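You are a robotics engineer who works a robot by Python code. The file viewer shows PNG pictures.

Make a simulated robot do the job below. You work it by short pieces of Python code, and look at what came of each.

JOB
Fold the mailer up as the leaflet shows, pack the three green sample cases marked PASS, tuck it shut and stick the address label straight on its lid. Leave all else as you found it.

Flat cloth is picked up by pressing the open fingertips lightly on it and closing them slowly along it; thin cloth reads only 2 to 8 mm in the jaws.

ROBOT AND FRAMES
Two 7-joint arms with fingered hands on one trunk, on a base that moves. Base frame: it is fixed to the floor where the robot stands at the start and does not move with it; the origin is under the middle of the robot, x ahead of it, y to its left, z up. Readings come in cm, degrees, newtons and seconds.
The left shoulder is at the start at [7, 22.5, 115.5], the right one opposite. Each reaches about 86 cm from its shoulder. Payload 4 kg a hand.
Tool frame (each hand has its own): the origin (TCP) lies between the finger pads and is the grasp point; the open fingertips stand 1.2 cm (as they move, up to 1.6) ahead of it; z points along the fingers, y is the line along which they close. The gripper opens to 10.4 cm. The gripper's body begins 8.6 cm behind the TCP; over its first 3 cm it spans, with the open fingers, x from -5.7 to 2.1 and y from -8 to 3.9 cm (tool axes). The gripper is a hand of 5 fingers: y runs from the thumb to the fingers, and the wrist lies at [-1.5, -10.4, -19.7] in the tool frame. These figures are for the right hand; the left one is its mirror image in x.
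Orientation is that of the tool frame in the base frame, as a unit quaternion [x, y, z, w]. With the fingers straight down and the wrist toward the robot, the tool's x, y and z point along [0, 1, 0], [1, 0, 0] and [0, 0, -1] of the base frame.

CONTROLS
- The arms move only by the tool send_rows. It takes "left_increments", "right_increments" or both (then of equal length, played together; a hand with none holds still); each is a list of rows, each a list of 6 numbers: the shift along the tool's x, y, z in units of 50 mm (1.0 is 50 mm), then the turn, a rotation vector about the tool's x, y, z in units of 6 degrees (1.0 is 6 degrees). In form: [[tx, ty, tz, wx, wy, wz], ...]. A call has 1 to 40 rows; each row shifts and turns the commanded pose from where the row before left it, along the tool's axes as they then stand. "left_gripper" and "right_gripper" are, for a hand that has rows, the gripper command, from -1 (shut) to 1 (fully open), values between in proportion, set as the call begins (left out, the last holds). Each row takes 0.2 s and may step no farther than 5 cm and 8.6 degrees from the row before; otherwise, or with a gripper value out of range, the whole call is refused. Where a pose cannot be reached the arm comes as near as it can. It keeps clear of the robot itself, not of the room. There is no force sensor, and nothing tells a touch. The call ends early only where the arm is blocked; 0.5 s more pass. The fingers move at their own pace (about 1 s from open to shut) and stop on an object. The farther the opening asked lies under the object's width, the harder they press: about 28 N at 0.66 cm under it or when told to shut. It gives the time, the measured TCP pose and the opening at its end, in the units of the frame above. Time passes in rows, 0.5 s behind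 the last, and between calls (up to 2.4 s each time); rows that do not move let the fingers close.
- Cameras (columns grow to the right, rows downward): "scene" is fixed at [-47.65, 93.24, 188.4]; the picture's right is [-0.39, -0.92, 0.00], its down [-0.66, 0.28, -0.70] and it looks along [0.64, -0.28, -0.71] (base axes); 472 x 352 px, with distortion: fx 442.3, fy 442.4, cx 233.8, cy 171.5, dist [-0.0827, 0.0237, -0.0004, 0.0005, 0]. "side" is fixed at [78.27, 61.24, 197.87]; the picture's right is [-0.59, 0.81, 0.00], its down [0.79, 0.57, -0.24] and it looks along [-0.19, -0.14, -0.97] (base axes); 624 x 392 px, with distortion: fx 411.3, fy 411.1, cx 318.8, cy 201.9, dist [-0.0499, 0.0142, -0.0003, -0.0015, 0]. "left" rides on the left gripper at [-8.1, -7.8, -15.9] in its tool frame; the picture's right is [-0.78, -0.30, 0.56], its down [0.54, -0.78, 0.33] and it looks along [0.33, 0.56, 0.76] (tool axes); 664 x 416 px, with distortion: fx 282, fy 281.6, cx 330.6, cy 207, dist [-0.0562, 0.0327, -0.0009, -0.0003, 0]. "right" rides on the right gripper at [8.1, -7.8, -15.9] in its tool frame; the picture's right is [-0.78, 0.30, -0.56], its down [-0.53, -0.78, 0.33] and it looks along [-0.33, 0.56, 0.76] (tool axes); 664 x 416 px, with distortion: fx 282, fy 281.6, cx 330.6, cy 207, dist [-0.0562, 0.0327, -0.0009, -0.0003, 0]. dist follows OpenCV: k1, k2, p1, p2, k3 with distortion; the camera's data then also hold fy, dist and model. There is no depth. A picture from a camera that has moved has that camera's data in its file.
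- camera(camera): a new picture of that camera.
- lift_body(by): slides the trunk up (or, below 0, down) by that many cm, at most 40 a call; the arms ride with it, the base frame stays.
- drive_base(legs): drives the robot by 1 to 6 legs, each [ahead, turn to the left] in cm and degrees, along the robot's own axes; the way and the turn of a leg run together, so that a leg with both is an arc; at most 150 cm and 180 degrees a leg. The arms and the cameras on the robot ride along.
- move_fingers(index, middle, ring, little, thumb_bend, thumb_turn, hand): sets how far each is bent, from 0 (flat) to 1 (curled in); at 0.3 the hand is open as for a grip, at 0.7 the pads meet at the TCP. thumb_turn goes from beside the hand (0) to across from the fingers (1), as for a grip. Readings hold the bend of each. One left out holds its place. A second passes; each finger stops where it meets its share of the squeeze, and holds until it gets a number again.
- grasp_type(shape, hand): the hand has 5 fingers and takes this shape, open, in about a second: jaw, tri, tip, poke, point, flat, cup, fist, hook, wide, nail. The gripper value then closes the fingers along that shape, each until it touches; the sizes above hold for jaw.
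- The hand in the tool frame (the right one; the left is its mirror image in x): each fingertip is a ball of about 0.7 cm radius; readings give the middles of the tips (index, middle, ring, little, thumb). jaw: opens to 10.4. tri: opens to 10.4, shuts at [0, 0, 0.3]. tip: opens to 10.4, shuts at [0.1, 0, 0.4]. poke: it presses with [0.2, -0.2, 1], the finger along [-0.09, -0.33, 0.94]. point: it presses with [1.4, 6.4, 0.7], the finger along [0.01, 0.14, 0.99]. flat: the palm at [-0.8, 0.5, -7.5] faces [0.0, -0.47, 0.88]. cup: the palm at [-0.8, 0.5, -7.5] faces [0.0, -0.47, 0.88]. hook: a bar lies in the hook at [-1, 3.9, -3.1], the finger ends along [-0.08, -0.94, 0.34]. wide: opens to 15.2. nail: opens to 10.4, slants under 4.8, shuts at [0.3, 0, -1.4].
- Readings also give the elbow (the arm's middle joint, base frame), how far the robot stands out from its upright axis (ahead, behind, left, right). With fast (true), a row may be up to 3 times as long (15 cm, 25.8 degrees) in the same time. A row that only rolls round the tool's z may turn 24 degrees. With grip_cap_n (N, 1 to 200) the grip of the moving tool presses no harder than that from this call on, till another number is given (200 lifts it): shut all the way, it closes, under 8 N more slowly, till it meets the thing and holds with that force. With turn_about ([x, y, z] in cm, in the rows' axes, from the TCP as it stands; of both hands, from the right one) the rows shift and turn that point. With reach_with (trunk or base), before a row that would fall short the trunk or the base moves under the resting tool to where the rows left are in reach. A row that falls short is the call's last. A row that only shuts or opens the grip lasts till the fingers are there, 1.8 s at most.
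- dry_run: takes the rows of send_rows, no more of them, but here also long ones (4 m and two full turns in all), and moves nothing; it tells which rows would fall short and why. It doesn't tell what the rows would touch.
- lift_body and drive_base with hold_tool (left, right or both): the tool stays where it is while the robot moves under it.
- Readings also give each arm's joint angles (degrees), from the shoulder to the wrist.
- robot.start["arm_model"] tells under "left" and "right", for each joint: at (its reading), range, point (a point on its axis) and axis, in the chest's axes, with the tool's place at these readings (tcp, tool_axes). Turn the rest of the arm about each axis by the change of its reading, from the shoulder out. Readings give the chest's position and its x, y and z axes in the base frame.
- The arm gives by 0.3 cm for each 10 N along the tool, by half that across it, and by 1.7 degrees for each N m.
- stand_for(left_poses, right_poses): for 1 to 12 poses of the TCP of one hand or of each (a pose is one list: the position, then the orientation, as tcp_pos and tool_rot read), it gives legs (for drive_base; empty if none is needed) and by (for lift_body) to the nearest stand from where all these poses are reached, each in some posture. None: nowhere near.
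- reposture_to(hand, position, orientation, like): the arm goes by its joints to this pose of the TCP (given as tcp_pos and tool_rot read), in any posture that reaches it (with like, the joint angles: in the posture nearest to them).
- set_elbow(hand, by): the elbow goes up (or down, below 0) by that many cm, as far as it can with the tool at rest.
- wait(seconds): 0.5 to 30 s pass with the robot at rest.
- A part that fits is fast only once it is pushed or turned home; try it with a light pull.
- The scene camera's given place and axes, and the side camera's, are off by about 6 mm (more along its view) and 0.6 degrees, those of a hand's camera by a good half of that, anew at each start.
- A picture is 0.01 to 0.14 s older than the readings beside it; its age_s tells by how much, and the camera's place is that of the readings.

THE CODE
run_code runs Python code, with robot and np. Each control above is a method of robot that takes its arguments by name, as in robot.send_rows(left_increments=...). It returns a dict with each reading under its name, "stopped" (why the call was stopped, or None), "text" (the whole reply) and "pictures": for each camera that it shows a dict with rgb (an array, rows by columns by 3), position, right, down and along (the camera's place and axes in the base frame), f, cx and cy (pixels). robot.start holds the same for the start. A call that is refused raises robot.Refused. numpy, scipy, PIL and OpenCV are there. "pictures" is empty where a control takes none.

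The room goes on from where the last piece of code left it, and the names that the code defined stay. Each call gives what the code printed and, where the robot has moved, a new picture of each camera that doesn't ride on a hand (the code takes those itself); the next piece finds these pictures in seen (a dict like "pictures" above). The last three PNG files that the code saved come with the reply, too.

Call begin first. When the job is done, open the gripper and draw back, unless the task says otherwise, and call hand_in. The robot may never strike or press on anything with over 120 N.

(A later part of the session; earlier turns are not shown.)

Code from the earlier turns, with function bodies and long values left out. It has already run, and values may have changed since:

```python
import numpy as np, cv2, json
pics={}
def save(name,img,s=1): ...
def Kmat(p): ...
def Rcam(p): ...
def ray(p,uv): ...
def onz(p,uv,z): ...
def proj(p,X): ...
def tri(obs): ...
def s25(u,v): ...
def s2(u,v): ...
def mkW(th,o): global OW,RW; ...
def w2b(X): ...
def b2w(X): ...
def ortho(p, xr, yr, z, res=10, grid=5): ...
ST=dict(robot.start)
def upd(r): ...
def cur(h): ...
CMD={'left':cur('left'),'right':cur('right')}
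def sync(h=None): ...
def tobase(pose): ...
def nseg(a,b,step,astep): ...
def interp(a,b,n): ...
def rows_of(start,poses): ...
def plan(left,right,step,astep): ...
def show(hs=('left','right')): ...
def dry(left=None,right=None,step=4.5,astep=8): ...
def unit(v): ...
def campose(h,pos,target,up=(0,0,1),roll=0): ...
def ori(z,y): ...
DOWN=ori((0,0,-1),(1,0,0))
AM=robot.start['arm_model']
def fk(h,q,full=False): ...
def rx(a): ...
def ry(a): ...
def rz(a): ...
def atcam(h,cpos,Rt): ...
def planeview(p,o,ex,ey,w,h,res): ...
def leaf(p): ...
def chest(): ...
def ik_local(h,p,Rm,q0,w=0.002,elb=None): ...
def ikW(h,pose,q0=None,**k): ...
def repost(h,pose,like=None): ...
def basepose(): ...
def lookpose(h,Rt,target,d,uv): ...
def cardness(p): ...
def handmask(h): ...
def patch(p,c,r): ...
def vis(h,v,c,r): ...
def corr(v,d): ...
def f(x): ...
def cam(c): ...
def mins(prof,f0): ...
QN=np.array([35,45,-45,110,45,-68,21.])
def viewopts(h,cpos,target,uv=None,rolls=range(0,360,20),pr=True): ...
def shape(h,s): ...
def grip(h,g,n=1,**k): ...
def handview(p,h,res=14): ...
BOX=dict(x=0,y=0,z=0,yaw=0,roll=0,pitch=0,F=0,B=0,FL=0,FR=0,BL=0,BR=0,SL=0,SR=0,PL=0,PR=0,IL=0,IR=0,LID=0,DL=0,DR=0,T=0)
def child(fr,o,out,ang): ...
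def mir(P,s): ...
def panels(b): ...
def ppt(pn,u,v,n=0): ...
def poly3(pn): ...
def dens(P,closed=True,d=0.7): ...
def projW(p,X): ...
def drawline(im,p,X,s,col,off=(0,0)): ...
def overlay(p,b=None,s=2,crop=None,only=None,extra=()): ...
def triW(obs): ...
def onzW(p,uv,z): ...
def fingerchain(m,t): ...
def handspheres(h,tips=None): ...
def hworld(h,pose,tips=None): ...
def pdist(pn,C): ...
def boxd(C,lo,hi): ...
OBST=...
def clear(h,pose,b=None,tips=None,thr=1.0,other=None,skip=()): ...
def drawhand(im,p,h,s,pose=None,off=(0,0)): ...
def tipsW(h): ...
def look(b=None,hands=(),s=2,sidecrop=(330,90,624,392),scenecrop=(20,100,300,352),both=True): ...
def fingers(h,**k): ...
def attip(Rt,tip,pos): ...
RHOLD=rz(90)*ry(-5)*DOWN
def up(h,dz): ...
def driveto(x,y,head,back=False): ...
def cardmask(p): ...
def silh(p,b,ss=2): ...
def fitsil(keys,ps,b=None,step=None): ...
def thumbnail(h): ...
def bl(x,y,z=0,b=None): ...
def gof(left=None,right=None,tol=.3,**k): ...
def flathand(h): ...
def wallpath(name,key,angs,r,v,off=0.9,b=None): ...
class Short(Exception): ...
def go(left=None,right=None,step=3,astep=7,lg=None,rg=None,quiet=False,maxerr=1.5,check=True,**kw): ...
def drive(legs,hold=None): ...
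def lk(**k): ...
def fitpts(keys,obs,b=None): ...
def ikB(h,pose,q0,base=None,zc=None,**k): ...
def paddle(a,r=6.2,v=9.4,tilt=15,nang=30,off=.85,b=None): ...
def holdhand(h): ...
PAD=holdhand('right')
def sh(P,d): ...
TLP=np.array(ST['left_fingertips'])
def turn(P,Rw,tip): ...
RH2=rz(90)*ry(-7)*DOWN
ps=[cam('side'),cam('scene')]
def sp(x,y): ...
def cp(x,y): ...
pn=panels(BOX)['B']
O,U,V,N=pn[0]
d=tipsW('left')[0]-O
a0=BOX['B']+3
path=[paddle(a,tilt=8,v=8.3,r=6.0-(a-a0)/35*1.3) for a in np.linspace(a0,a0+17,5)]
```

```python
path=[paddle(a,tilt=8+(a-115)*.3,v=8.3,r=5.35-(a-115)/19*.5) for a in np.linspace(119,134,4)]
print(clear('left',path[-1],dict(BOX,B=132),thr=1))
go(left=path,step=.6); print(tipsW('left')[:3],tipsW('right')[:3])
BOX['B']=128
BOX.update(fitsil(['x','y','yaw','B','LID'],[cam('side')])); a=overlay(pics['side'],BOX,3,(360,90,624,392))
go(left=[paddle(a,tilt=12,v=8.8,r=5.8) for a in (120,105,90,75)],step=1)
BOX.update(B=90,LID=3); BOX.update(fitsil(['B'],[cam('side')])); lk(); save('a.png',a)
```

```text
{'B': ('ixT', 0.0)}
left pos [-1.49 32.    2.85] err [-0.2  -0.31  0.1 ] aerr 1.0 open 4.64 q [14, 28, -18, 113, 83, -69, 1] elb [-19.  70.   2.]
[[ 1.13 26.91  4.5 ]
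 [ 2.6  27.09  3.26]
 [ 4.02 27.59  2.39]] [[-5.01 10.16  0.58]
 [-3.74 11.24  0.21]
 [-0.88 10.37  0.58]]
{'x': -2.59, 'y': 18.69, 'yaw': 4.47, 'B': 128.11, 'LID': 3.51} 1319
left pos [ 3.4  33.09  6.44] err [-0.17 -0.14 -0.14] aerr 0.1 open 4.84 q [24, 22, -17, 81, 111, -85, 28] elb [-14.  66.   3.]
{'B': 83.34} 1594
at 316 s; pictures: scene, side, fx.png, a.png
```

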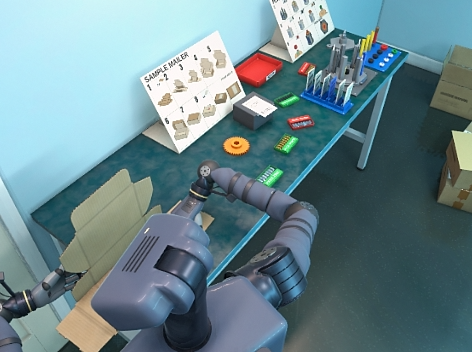

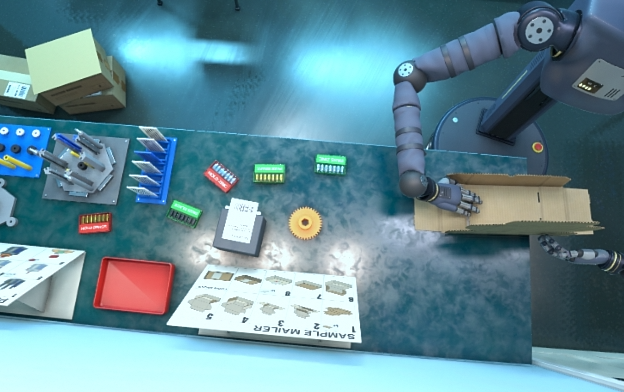

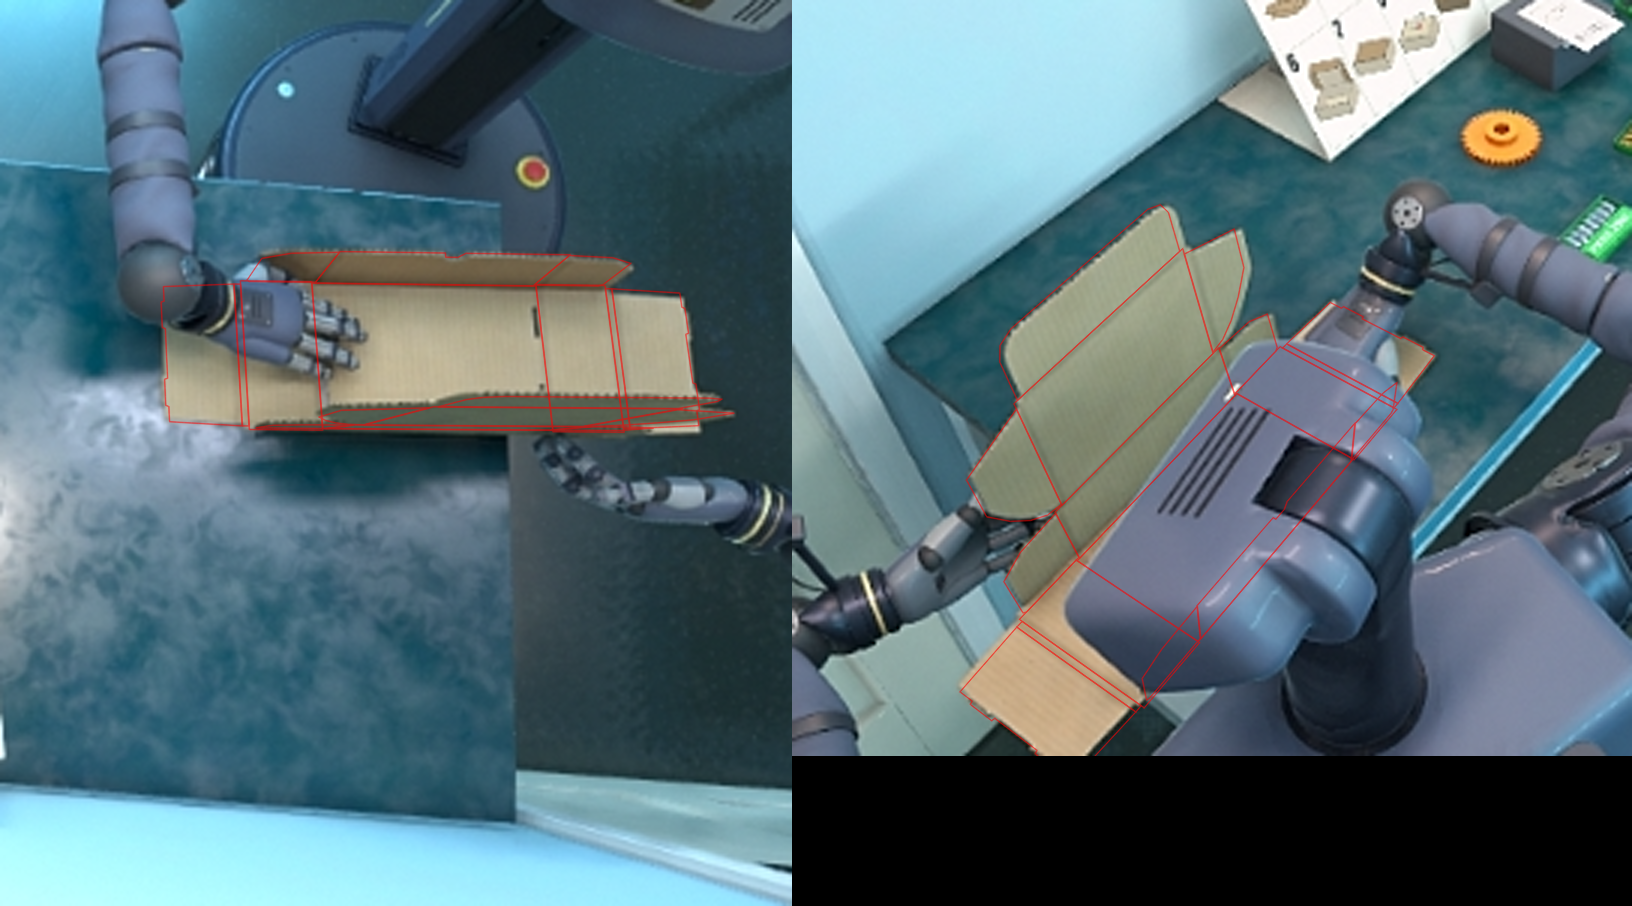

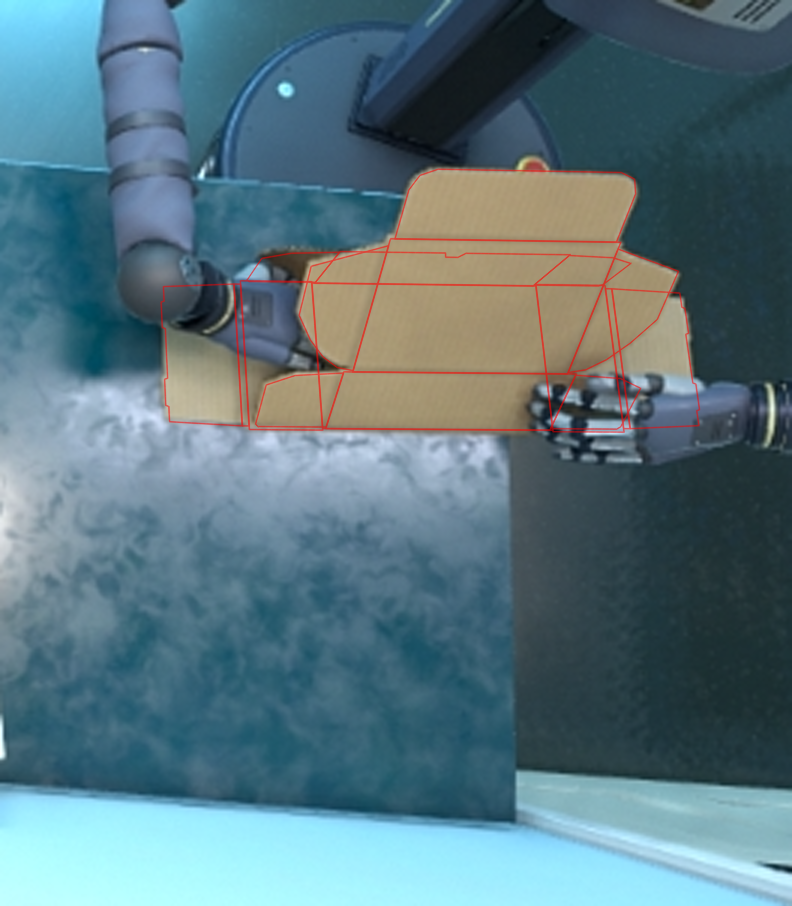

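```python
path=[paddle(a,tilt=10+(a-90)*.1,v=8.3,r=6.1-(a-85)/55*1.2) for a in np.linspace(85,140,12)]
go(left=path,step=.8); print(tipsW('left')[:3],tipsW('right')[:3])
BOX['B']=134
BOX.update(fitsil(['x','y','yaw','B','LID'],[cam('side')])); a=overlay(pics['side'],BOX,3,(360,90,624,392))
go(left=[paddle(a,tilt=12,v=8.8,r=5.8) for a in (120,105,90,75)],step=1)
BOX.update(B=89,LID=3); BOX.update(fitsil(['B'],[cam('side')])); lk()
```

```text
left pos [-1.83 32.13  2.46] err [-0.02 -0.13  0.15] aerr 1.1 open 4.69 q [12, 30, -19, 117, 77, -66, 1] elb [-19.  71.   2.]
[[ 0.79 27.14  4.14]
 [ 2.3  27.35  3.04]
 [ 3.85 27.9   2.48]] [[-4.89 10.23  0.67]
 [-3.62 11.31  0.3 ]
 [-0.76 10.44  0.67]]
{'x': -2.51, 'y': 18.72, 'yaw': 3.93, 'B': 133.63, 'LID': 3.45} 1376
left pos [ 3.56 32.92  6.33] err [-0.23 -0.27 -0.25] aerr 0.3 open 4.83 q [25, 22, -18, 80, 112, -85, 28] elb [-13.  66.   3.]
{'B': 90.12} 1027
at 322 s; pictures: scene, side, fx.png
```

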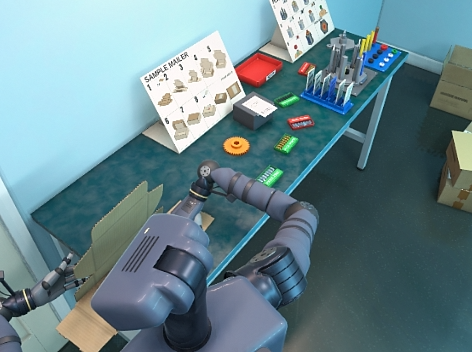

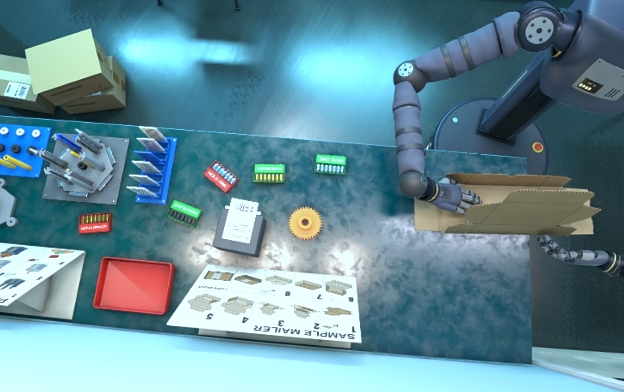

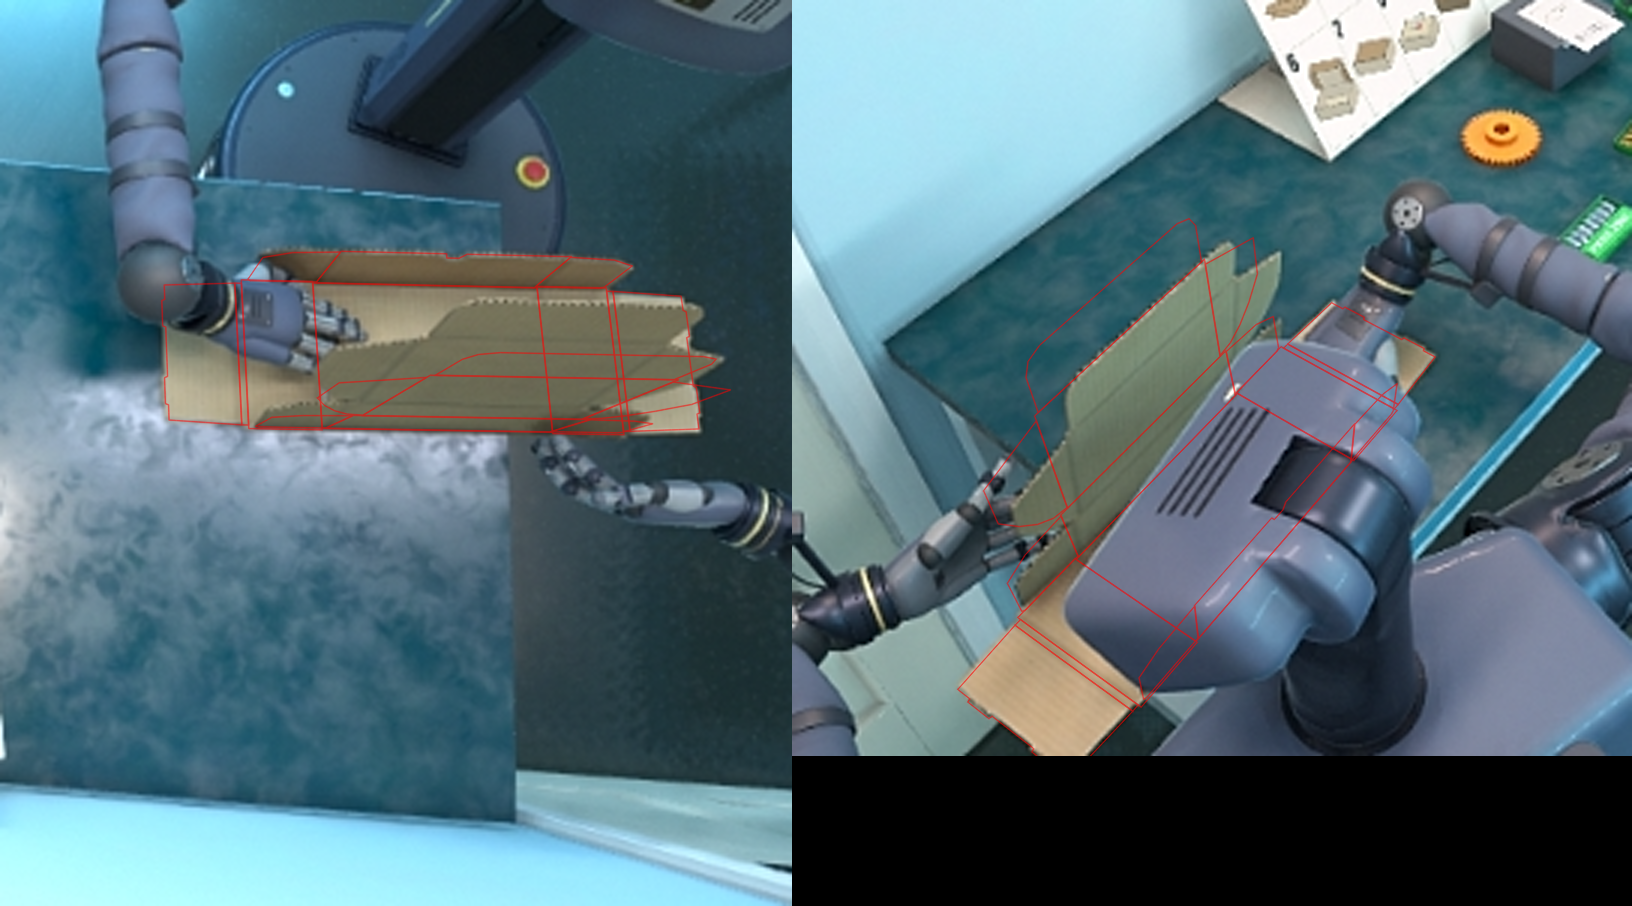

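```python
ims=[]
for i in range(4):
    upd(robot.wait(seconds=0.7)); ims.append(overlay(cam('side'),BOX,3,(400,160,624,260)))
save('a.png',np.vstack([np.hstack(ims[:2]),np.hstack(ims[2:])])); save('r.png',overlay(cam('right'),BOX,1.5))
```

```text
at 325 s; pictures: scene, side, a.png, r.png
```

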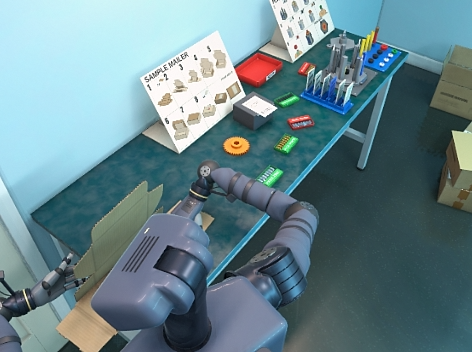

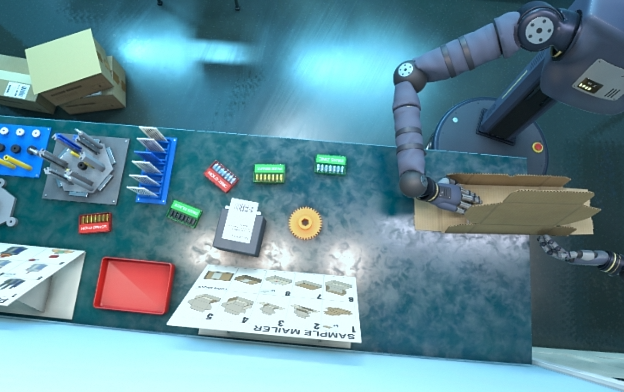

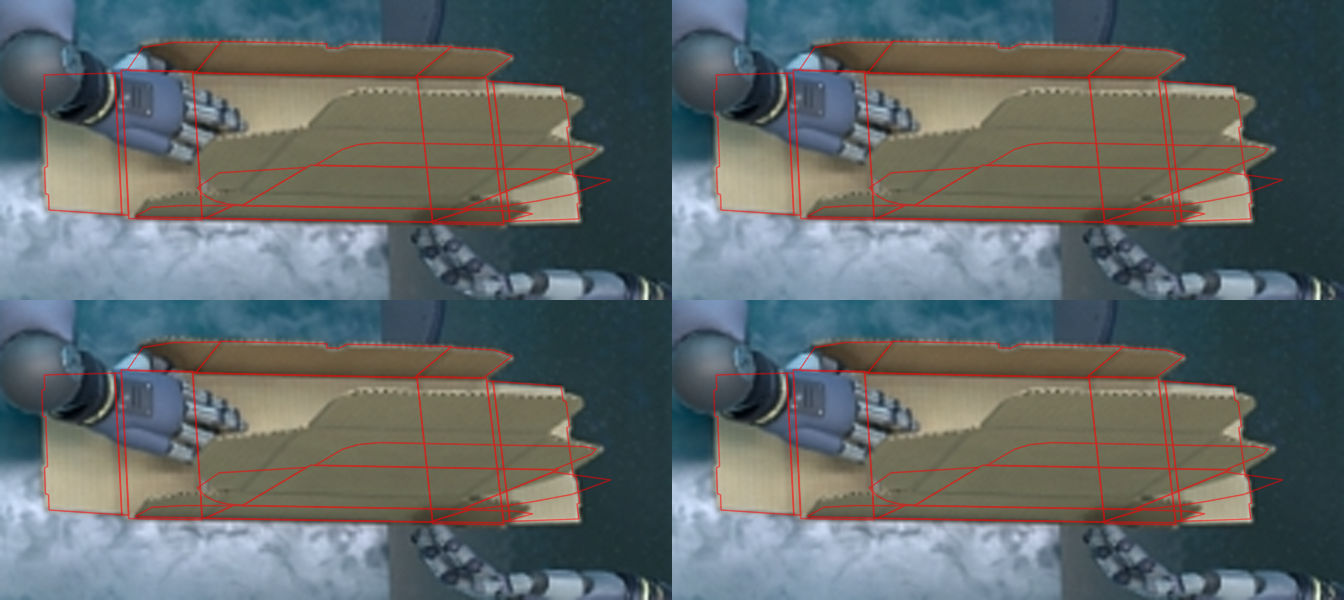

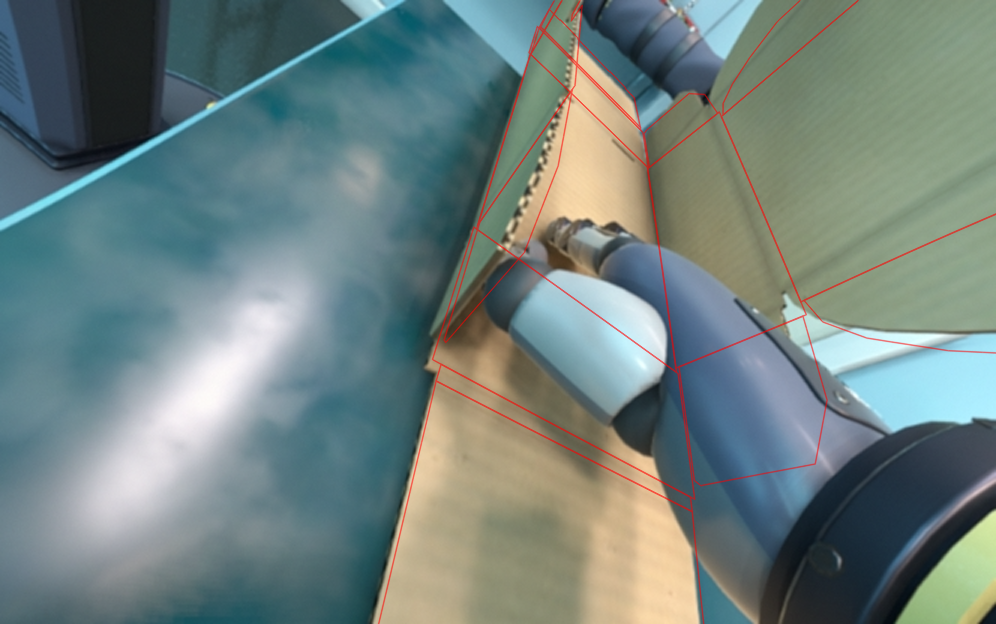

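```python
BOX.update(B=99,LID=3)
P=CMD['left']
go(left=[sh(P,(1.5,5,2)),turn(sh(P,(3,16,7)),rz(20),TLP[0]),(np.array([-2,52,18.]),rz(-60)*ry(-20)*DOWN)],step=3)
shape('left','point'); upd(robot.wait(seconds=.5)); TPL=np.array(ST['left_fingertips']); print(TPL)
go(right=attip(RH2,PAD,bl(-1.9,-8.5,2.2)),step=1,quiet=True)
t=fingers('right',index=.12,middle=.08,ring=.12,little=.15,thumb_bend=1,thumb_turn=1); print(t)
gof(right=attip(rz(4)*RHOLD,PAD,bl(0,-3,2.2)),step=2)
save('l.png',overlay(cam('left'),BOX,2)); lk(hands=['right'])
```

```text
left pos [-2.15 51.77 17.68] err [-0.15 -0.23 -0.32] aerr 0.3 open 4.87 q [0, 51, 30, 144, 89, -81, -2] elb [-23.  83.  10.]
[[-1.47  6.24 -0.01]
 [ 1.04 -0.71 -5.67]
 [ 2.48 -1.   -6.31]
 [ 3.73 -1.04 -6.64]
 [-1.77  3.06 -2.63]]
[[ 0.92  8.39 -1.18]
 [-1.09  9.61 -0.83]
 [-3.01  8.43 -1.11]
 [-5.14  6.62 -2.67]
 [ 3.46  3.9  -4.51]]
right pos [-2.89  7.05  0.27] err [-0.09 -0.02 -0.08] aerr 0.4 open 4.7 q [47, 47, -46, 92, 103, -88, -73] elb [-30. -12.  14.]
at 335 s; pictures: scene, side, l.png, fx.png, right.png
```

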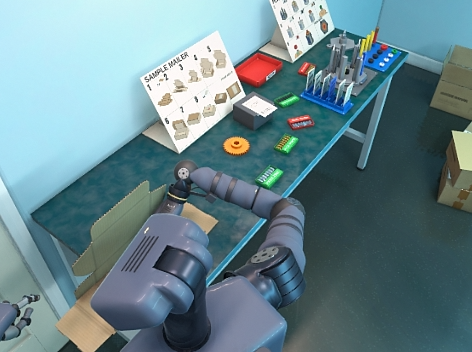

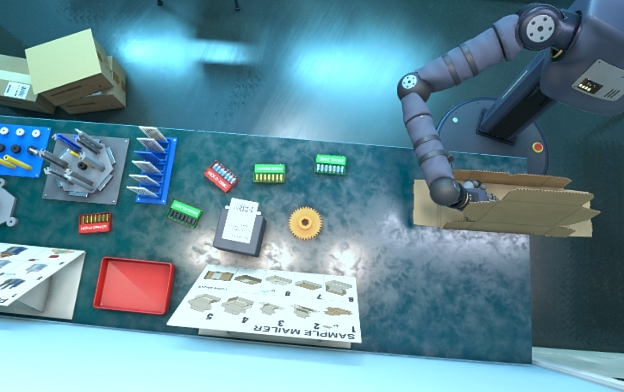

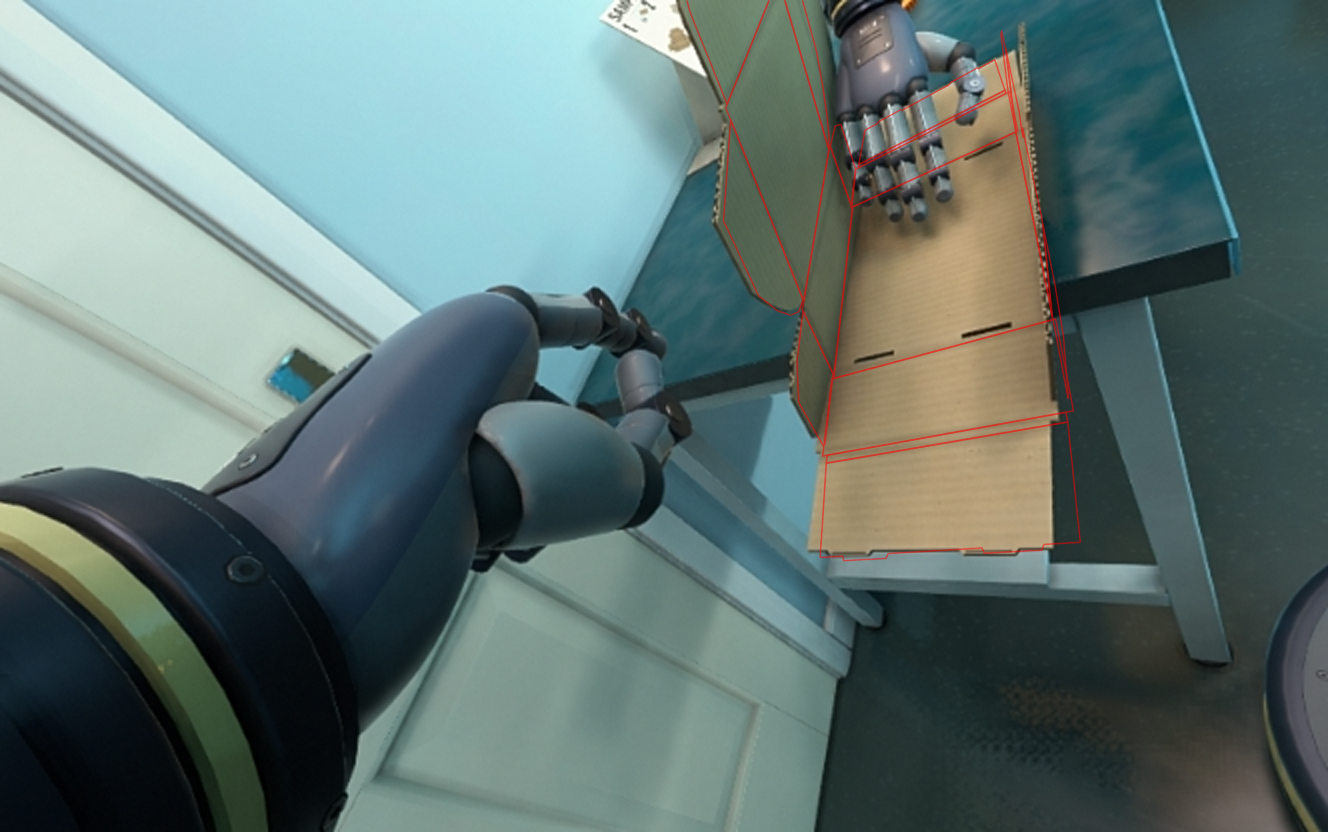

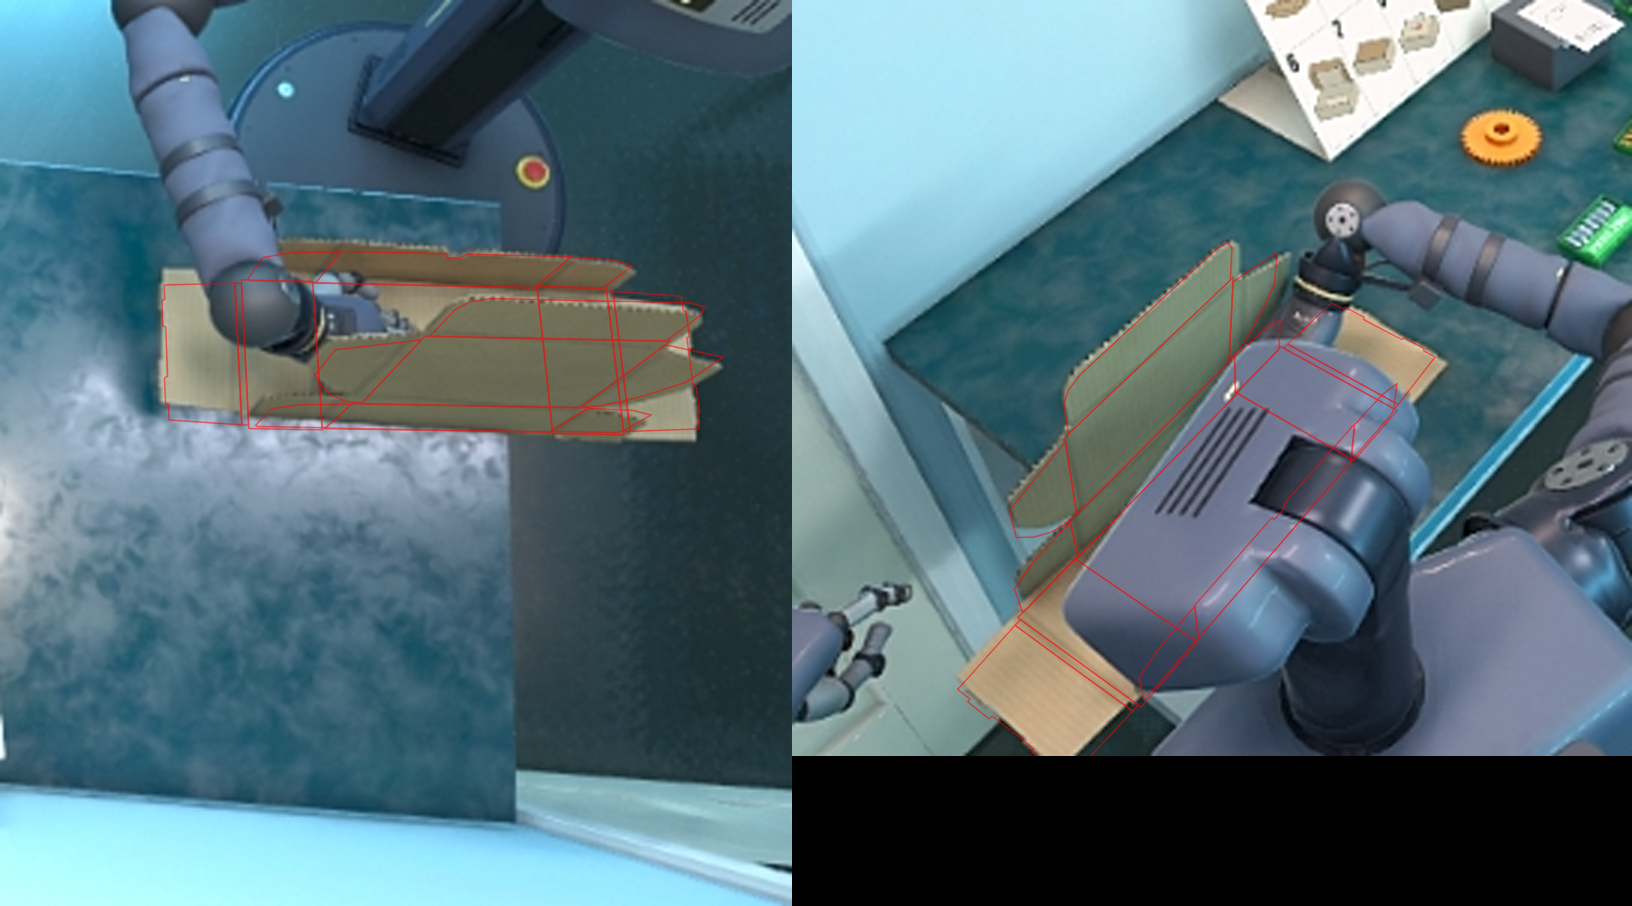

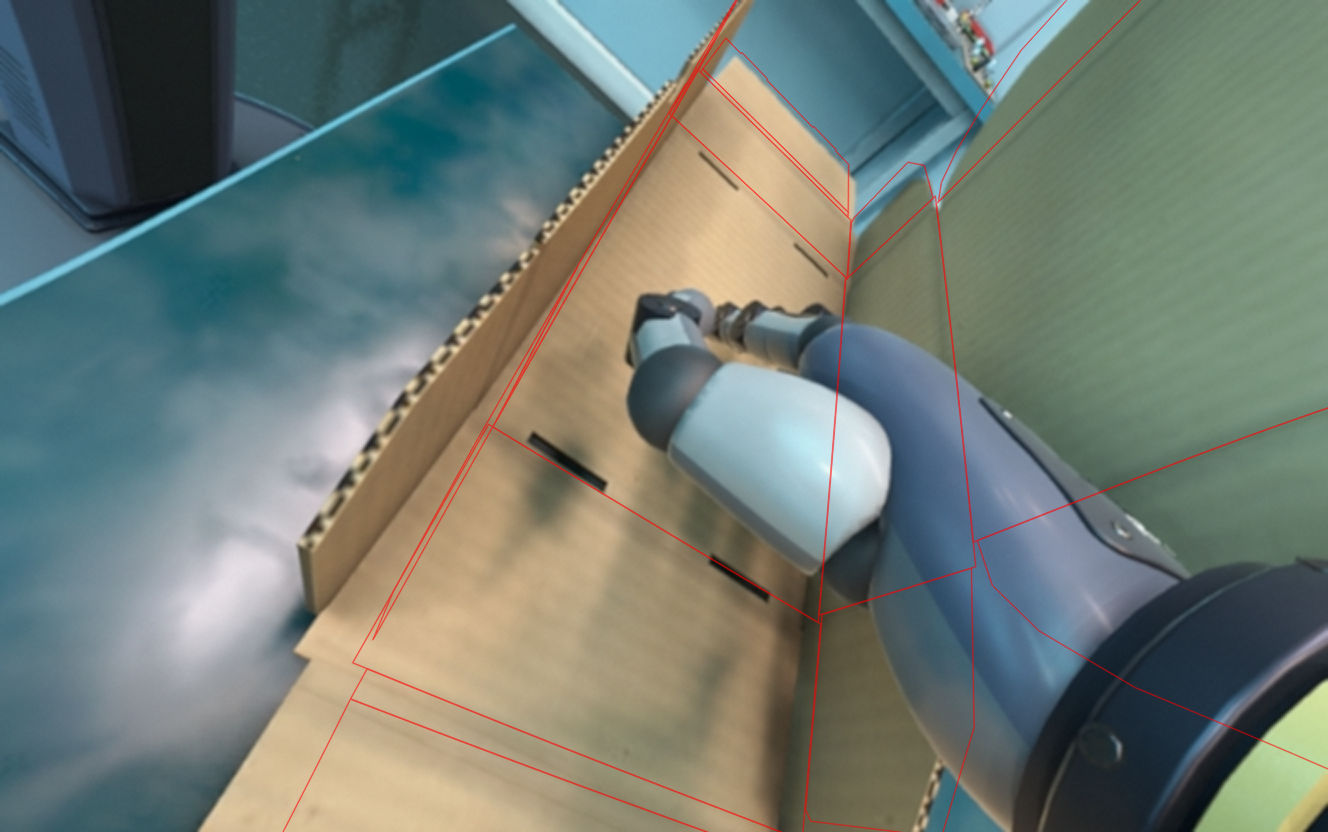

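```python
def armspheres(h,pose=None,tips=None,elbow=None):
    pose=pose or cur(h); C,r,n=hworld(h,pose,tips); w=pose[0]+pose[1].apply([1.5 if h=='left' else -1.5,-10.4,-19.7])
    el=b2w(ST[h+'_elbow']) if elbow is None else elbow
    F=np.array([w+(el-w)*t for t in np.linspace(.1,1,10)]); return np.vstack([C,F]),np.r_[r,np.linspace(4.3,5.8,10)],np.r_[n,['arm']*10]
def inpoly(P,u,v):
    P=np.array(P);Q=np.roll(P,-1,0)
    with np.errstate(all='ignore'):
        cr=((P[:,1]>v[:,None])!=(Q[:,1]>v[:,None]))&(u[:,None]<P[:,0]+(v[:,None]-P[:,1])*(Q[:,0]-P[:,0])/(Q[:,1]-P[:,1]))
    return cr.sum(1)%2==1
def edgesamples(b,d=0.6):
    out=[]
    for n,pn in panels(b).items():
        P=np.array(pn[1],float);Q=np.roll(P,-1,0)
        for a,c in zip(P,Q):
            if n!='base' and a[0]==0 and c[0]==0: continue
            k=int(np.linalg.norm(c-a)/d)
            for i in range(k): out.append((n,a+(c-a)*(i+.5)/k,unit(c-a)))
    return out
def fitedge(keys,ps,b=None,sig=(4,2,1),prior=None,pr=True):
    b=dict(BOX if b is None else b); ES=edgesamples(b); nm=np.array([e[0] for e in ES]); UV=np.array([e[1] for e in ES]); TT=np.array([e[2] for e in ES])
    idx={n:np.where(nm==n)[0] for n in set(nm)}
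    def pts3(c):
        X=np.zeros((len(ES),3));T=X.copy()
        for n,pn in panels(c).items():
            if n in idx: i=idx[n];O,U,V,N=pn[0]; X[i]=O+UV[i,:1]*U+UV[i,1:]*V; T[i]=TT[i,:1]*U+TT[i,1:]*V
        return X,T
    Cs=np.vstack([armspheres(h)[0] for h in('left','right')]); rs=np.r_[armspheres('left')[1],armspheres('right')[1]]+.4
    for s in sig:
        X,T=pts3(b); data=[]
        for p in ps:
            o=b2w(p['position']); D=X-o; Ln=np.linalg.norm(D,axis=1); Dn=D/Ln[:,None]; v=np.ones(len(X),bool)
            for n,pn in panels(b).items():
                O,U,V,N=pn[0]
                with np.errstate(all='ignore'): t=((O-o)@N)/(Dn@N)
                Hh=o+Dn*t[:,None]-O; v&=~((t>0)&(t<Ln-.5)&inpoly(pn[1],Hh@U,Hh@V))
            far=np.linalg.norm(Cs-o,axis=1)>rs+2.5
            tt=Dn@(Cs[far]-o).T; d2=((Cs[far]-o)**2).sum(1)[None]-tt**2; v&=~((d2<rs[far]**2)&(tt>0)&(tt<Ln[:,None])).any(1)
            uv=projW(p,X); H,W_=p['rgb'].shape[:2]; v&=np.isfinite(uv).all(1)
            with np.errstate(all='ignore'): v&=(uv>4).all(1)&(uv[:,0]<W_-5)&(uv[:,1]<H-5)
            t2=projW(p,X[v]+T[v]*.1)-uv[v]; ln=np.linalg.norm(t2,axis=1); nn=np.stack([-t2[:,1],t2[:,0]],1)/ln[:,None]
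            sc=s*(1.5 if W_==664 else .8); im=cv2.GaussianBlur(p['rgb'].astype(np.float32),(0,0),sc)
            gx=cv2.Sobel(im,cv2.CV_32F,1,0)/8*sc; gy=cv2.Sobel(im,cv2.CV_32F,0,1)/8*sc
            data.append((p,v,nn,gx,gy,np.minimum(ln/np.median(ln),1.) if len(ln) else ln))
        x0=np.array([b[k] for k in keys],float); st=np.array([.3 if k in('x','y','z') else .8 if k in('yaw','roll','pitch') else 3. for k in keys])*s/2
        def f(x):
            X,_=pts3(dict(b,**dict(zip(keys,x0+x*st)))); e=0
            for p,v,nn,gx,gy,w in data:
                if not v.any(): continue
                uv=np.nan_to_num(projW(p,X[v]),nan=-9).astype(np.float32); m=lambda g:cv2.remap(g,uv[:,:1],uv[:,1:],cv2.INTER_LINEAR)[:,0]
                g=np.linalg.norm(m(gx)*nn[:,:1]+m(gy)*nn[:,1:],axis=1); e-=(w*np.sqrt(g+2)).sum()
            return e+0.3*(x**2).sum()
        x=np.zeros(len(keys)); fx=f(x)
        for stp in(2,1,1,.5,.5,.25):
            for i in range(len(keys)):
                for sg in(1,-1):
                    while True:
                        y=x.copy();y[i]+=sg*stp;fy=f(y)
                        if fy<fx: x,fx=y,fy
                        else: break
        b.update(dict(zip(keys,x0+x*st)))
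    o={k:round(float(b[k]),2) for k in keys}
    if pr: print(o)
    return o
BOX.update(x=-2.7,yaw=1.5,F=85)
BOX.update(fitedge(['x','y','yaw','F','B','LID'],[pics['side'],pics['left'],pics['right']]))
def mont(cs=('left','right','side'),b=None,new=True,s=1.3):
    b=BOX if b is None else b; ims=[]
    for c in cs:
        p=cam(c) if new else pics[c]
        if c=='side':
            u=projW(p,[b['x'],b['y'],6])[0].astype(int); x0=int(np.clip(u[0]-110,0,624-221)); y0=int(np.clip(u[1]-70,0,392-139)); im=overlay(p,b,3*s,(x0,y0,x0+221,y0+139))
        elif c=='scene':
            u=projW(p,[b['x'],b['y'],8])[0].astype(int); x0=int(np.clip(u[0]-110,0,472-221)); y0=int(np.clip(u[1]-70,0,352-139)); im=overlay(p,b,3*s,(x0,y0,x0+221,y0+139))
        else: im=overlay(p,b,s)
        ims.append(cv2.resize(im,(int(664*s),int(416*s))))
    if len(ims)%2: ims.append(ims[0]*0)
    save('m.png',np.vstack([np.hstack(ims[i:i+2]) for i in range(0,len(ims),2)]))
mont(('left','right','side','scene'),new=False)
```

```text
{'x': -2.66, 'y': 18.42, 'yaw': 1.0, 'F': 79.0, 'B': 99.0, 'LID': 3.0}
at 335 s; pictures: m.png
```

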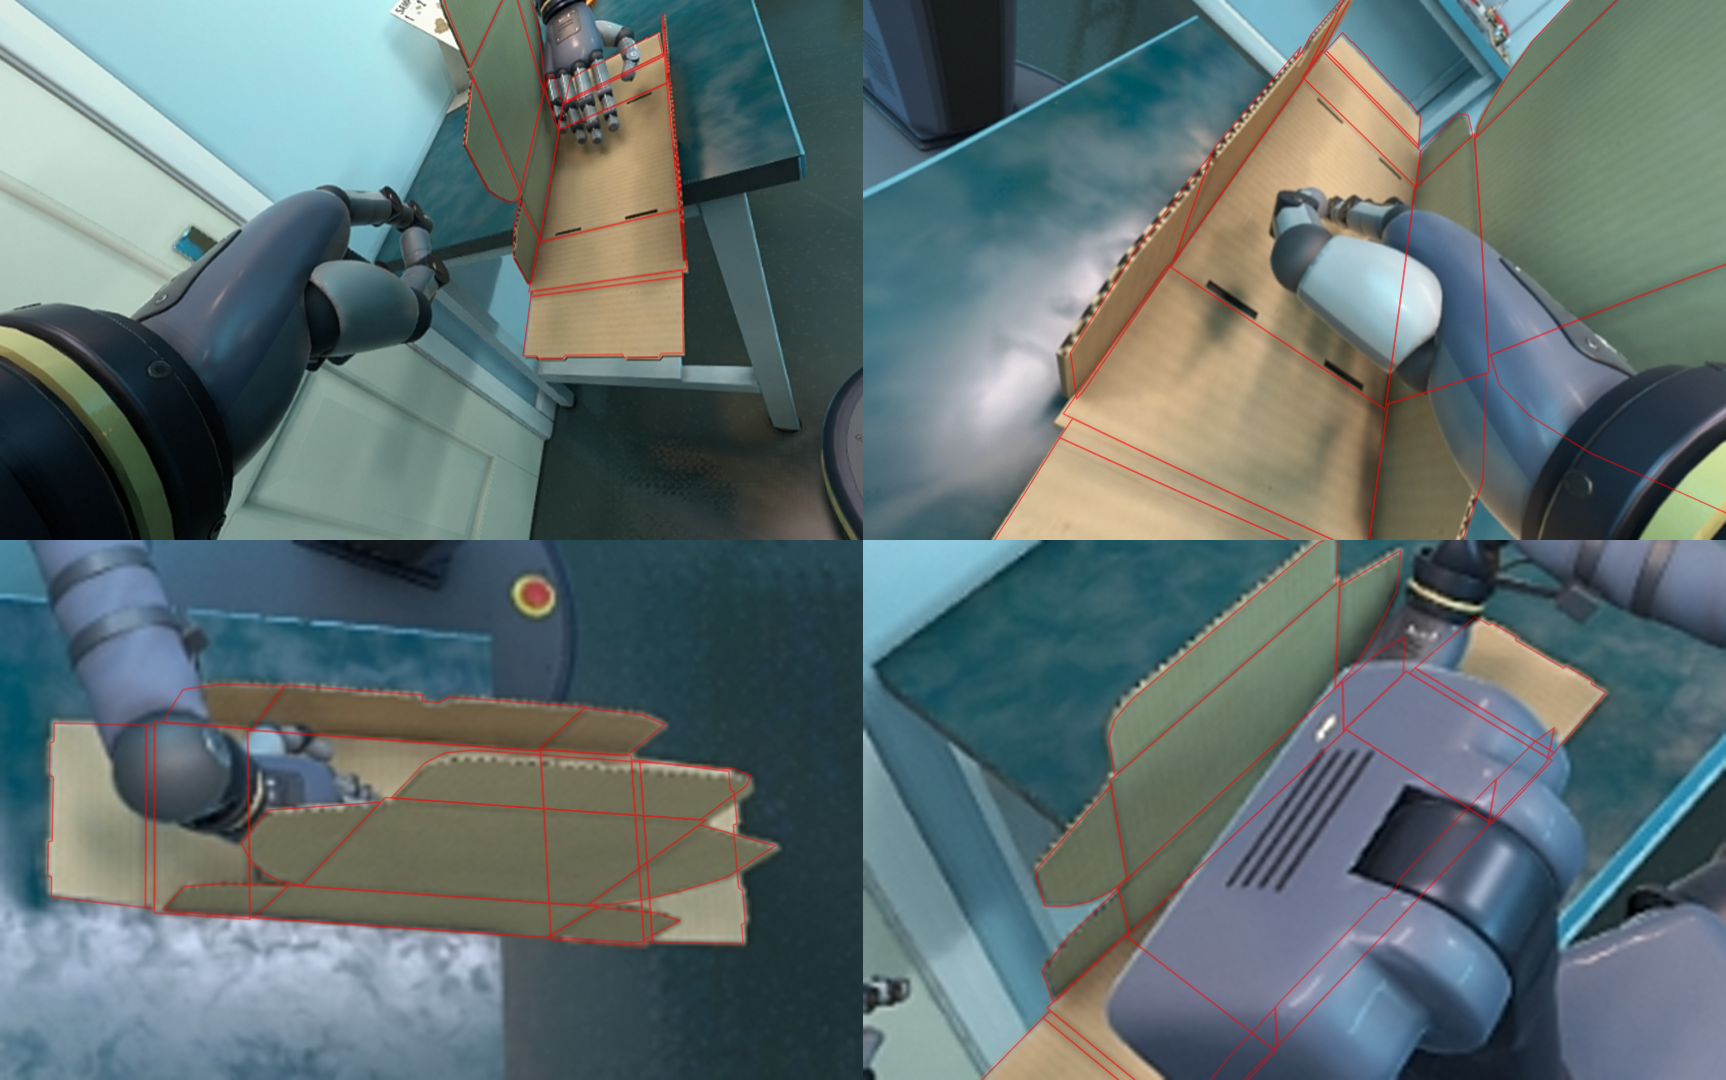

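```python
RH3=rz(1)*RHOLD
PAD=np.array(ST['right_fingertips'])[:3].mean(0)
gof(right=attip(RH3,PAD,bl(0.3,-1,2.2)),step=2,quiet=True)
go(right=attip(RH3,PAD,bl(0.3,-1,-0.4)),step=.5); print(tipsW('right'))
import time
def mind(C,r,nm,pns,other,skip,obst=True):
    m=~np.isin(nm,skip); best=(99,None,None)
    items=[(k,pdist(pn,C)) for k,pn in pns.items()]+([(k,boxd(C,*v)) for k,v in OBST.items()] if obst else [])
    if other is not None: items.append(('hand',(np.linalg.norm(C[:,None]-other[0][None],axis=2)-other[1][None]).min(1)-1.0))
    for k,d in items:
        d=np.where(m,d-r,99); i=d.argmin()
        if d[i]<best[0]: best=(round(float(d[i]),2),k,str(nm[i]))
    return best
def eul(e): return rz(e[0])*ry(e[1])*rx(e[2])*DOWN
def qcost(h,q):
    rg=np.array(AM[h]['range']); m=np.minimum(q-rg[:,0],rg[:,1]-q); m[3]=min(q[3]-20,144-q[3]+8); return np.maximum(0,22-m).sum()*.05+np.abs(q-QN).sum()*.001
def findori(h,tip,pts,boxes,lo,hi,tips=None,n=400,top=14,tipname='ixT',want=1.2,seed=0,usearm=True,dmax=50,other='auto'):
    "orientation goes from e0 to e1 along the path; returns the best pair"
    rng=np.random.default_rng(seed); C0,r,nm=handspheres(h,tips); far=np.linalg.norm(C0-tip,axis=1)>1.3; C0,r,nm=C0[far],r[far],nm[far]
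    pad=np.minimum(1,np.linalg.norm(C0-tip,axis=1)/5)
    PN=[panels(b) for b in boxes]; oh='right' if h=='left' else 'left'; oth=armspheres(oh) if other=='auto' else other; K=len(pts)
    oc=(oth[0][::3],oth[1][::3]+.2) if oth is not None else None
    C1,r1,n1,p1=C0[::2],r[::2],nm[::2],pad[::2]
    def poses(e0,e1): return [attip(eul(e0+(e1-e0)*i/max(K-1,1)),tip,q) for i,q in enumerate(pts)]
    def cc(e0,e1):
        c=0
        for P,pn in zip(poses(e0,e1),PN):
            d=mind(P[0]+P[1].apply(C1),r1+want*p1,n1,pn,oc,())[0]; c+=max(0,-d)**1.3
        return c+np.abs(e1-e0).sum()*.002
    lo,hi=np.array(lo,float),np.array(hi,float); cand=[]
    for i in range(n):
        e0=rng.uniform(lo,hi); e1=np.clip(e0+rng.uniform(-dmax,dmax,3)*(1,.5,.5),lo,hi); cand.append((cc(e0,e1),e0,e1))
    cand.sort(key=lambda t:t[0]); out=[]
    for c,e0,e1 in cand[:top]:
        q=QN.copy(); k=0; qs=[]
        Ps=poses(e0,e1)
        for i in sorted({0,K//2,K-1}):
            q,e,el=ikB(h,Ps[i],q,w=1e-3); k+=e*3+qcost(h,q); qs.append(q.round(0).astype(int).tolist())
            if usearm:
                A=armspheres(h,Ps[i],tips,el); k+=max(0,1.5-mind(A[0][-10:],A[1][-10:],A[2][-10:],PN[i],oc,())[0])
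        out.append((round(c+k,2),round(c,2),e0.round(0),e1.round(0),qs))
    out.sort(key=lambda t:t[0])
    for o in out[:4]: print(o)
    return out[0][2],out[0][3]
def mkpath(tip,pts,e0,e1):
    K=len(pts); return [attip(eul(np.array(e0)+(np.array(e1)-e0)*i/max(K-1,1)),tip,q) for i,q in enumerate(pts)]
def report(h,Ps,boxes,skip=('ixT',),tips=None,every=1):
    oh='right' if h=='left' else 'left'; oth=armspheres(oh)
    print([mind(*hworld(h,P,tips),panels(b),oth,skip) for P,b in list(zip(Ps,boxes))[::every]])
SG={'BL':-1,'BR':1,'FL':1,'FR':-1}
def earpts(n,angs,u=4.9,hh=4.2,b=None,off=.85):
    b=BOX if b is None else b; bs=[dict(b,**{n:max(a,0)}) for a in angs]
    return [ppt(panels(dict(b,**{n:a}))[n],u,SG[n]*hh,-off) for a in angs],bs
t0=time.time()
pp,bs=earpts('BL',[-10,30,65,100,135],b=dict(BOX,B=95))
e0,e1=findori('left',TPL[0],pp,bs,(-140,-70,-70),(-20,20,70),n=300); print(time.time()-t0)
report('left',mkpath(TPL[0],pp,e0,e1),bs,skip=('ixT','ix'))
```

```text
right pos [-3.15  8.65 -1.84] err [ 0.1  -0.08  0.36] aerr 1.4 open 4.72 q [43, 47, -46, 94, 101, -83, -72] elb [-31. -12.  13.]
[[-4.35 17.01  0.58]
 [-2.24 18.25  0.31]
 [-0.42 17.17  0.31]
 [ 1.83 15.04  1.59]
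 [-6.93 12.04  3.09]]
(np.float64(0.67), np.float64(0.06), array([-67., -29.,  -8.]), array([-85., -40.,  -9.]), [[6, 47, -16, 118, 86, -46, -33], [1, 43, -16, 118, 95, -48, -48], [11, 32, -22, 107, 100, -55, -58]])
(np.float64(0.87), np.float64(0.11), array([-79., -25., -36.]), array([-46., -29., -19.]), [[25, 29, -14, 85, 103, -89, -41], [-1, 26, -3, 119, 83, -69, -28], [-11, 7, -9, 133, 42, -62, -15]])
(np.float64(1.1), np.float64(0.1), array([-35., -25., -17.]), array([-59., -34., -14.]), [[-2, 47, -22, 136, 28, -44, 34], [-5, 53, -28, 136, 31, -30, 26], [14, 51, -45, 126, 47, -21, 10]])
(np.float64(1.32), np.float64(0.85), array([-43., -20., -30.]), array([-52.,  -4., -23.]), [[12, 60, -32, 124, 73, -31, 13], [14, 58, -34, 133, 61, -46, 26], [31, 43, -43, 128, 59, -66, 32]])
7.101285934448242
[(0.76, 'BL', 'thT'), (1.89, 'BL', 'thT'), (2.02, 'IL', 'li'), (1.52, 'IL', 'li'), (1.28, 'SL', 'th')]
at 337 s; pictures: scene, side
```

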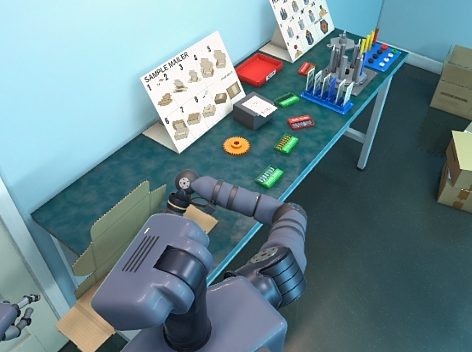

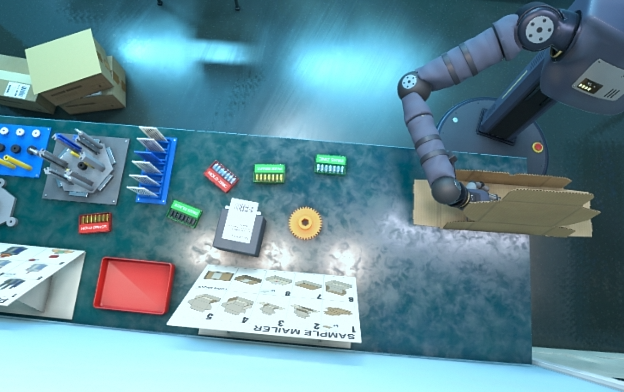

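```python
angs=list(range(-10,136,5)); pp,bs=earpts('BL',angs,b=dict(BOX,B=97))
Ps=mkpath(TPL[0],pp,e0,e1)
pre=[sh(Ps[0],(1,12,6)),sh(Ps[0],(.7,6,1)),Ps[0]]
report('left',interp(CMD['left'],pre[0],4)+interp(pre[0],pre[1],3)+interp(pre[1],pre[2],4),[BOX]*20,skip=())
gof(left=pre,step=2.5)
go(left=Ps[1:15],step=1,quiet=True); a=overlay(cam('left'),dict(BOX,BL=55),1.3)
go(left=Ps[15:],step=1); b=overlay(cam('left'),dict(BOX,BL=130,B=95),1.3)
save('a.png',np.hstack([a,b]))
go(left=Ps[-2:14:-1],step=1.2,quiet=True)
BOX.update(BL=90,B=94); ps=[cam(c) for c in('left','right','side')]; BOX.update(fitedge(['x','y','yaw','B','BL','LID'],ps)); mont(new=False)
```

```text
[(10.29, 'DL', 'ixT'), (10.43, 'DL', 'ixT'), (10.77, 'DL', 'ixT'), (10.16, 'IL', 'ixT'), (8.19, 'BL', 'ixT'), (5.89, 'BL', 'ixT'), (3.9, 'BL', 'ixT'), (2.64, 'BL', 'ixT'), (1.7, 'BL', 'ixT'), (1.37, 'BL', 'ixT'), (0.83, 'BL', 'thT')]
left pos [ 4.63 39.81  0.96] err [-0.19 -0.13 -0.2 ] aerr 0.4 open 9.58 q [2, 28, -2, 118, 75, -65, -35] elb [-24.  72.   1.]
left pos [ 0.7  31.49 -0.85] err [-0.34 -0.05 -0.33] aerr 0.2 open 9.58 q [7, 19, -11, 106, 89, -68, -56] elb [-22.  67.  -1.]
{'x': -3.19, 'y': 17.63, 'yaw': 4.2, 'B': 81.62, 'BL': 97.12, 'LID': 15.38}
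at 352 s; pictures: scene, side, a.png, m.png
```

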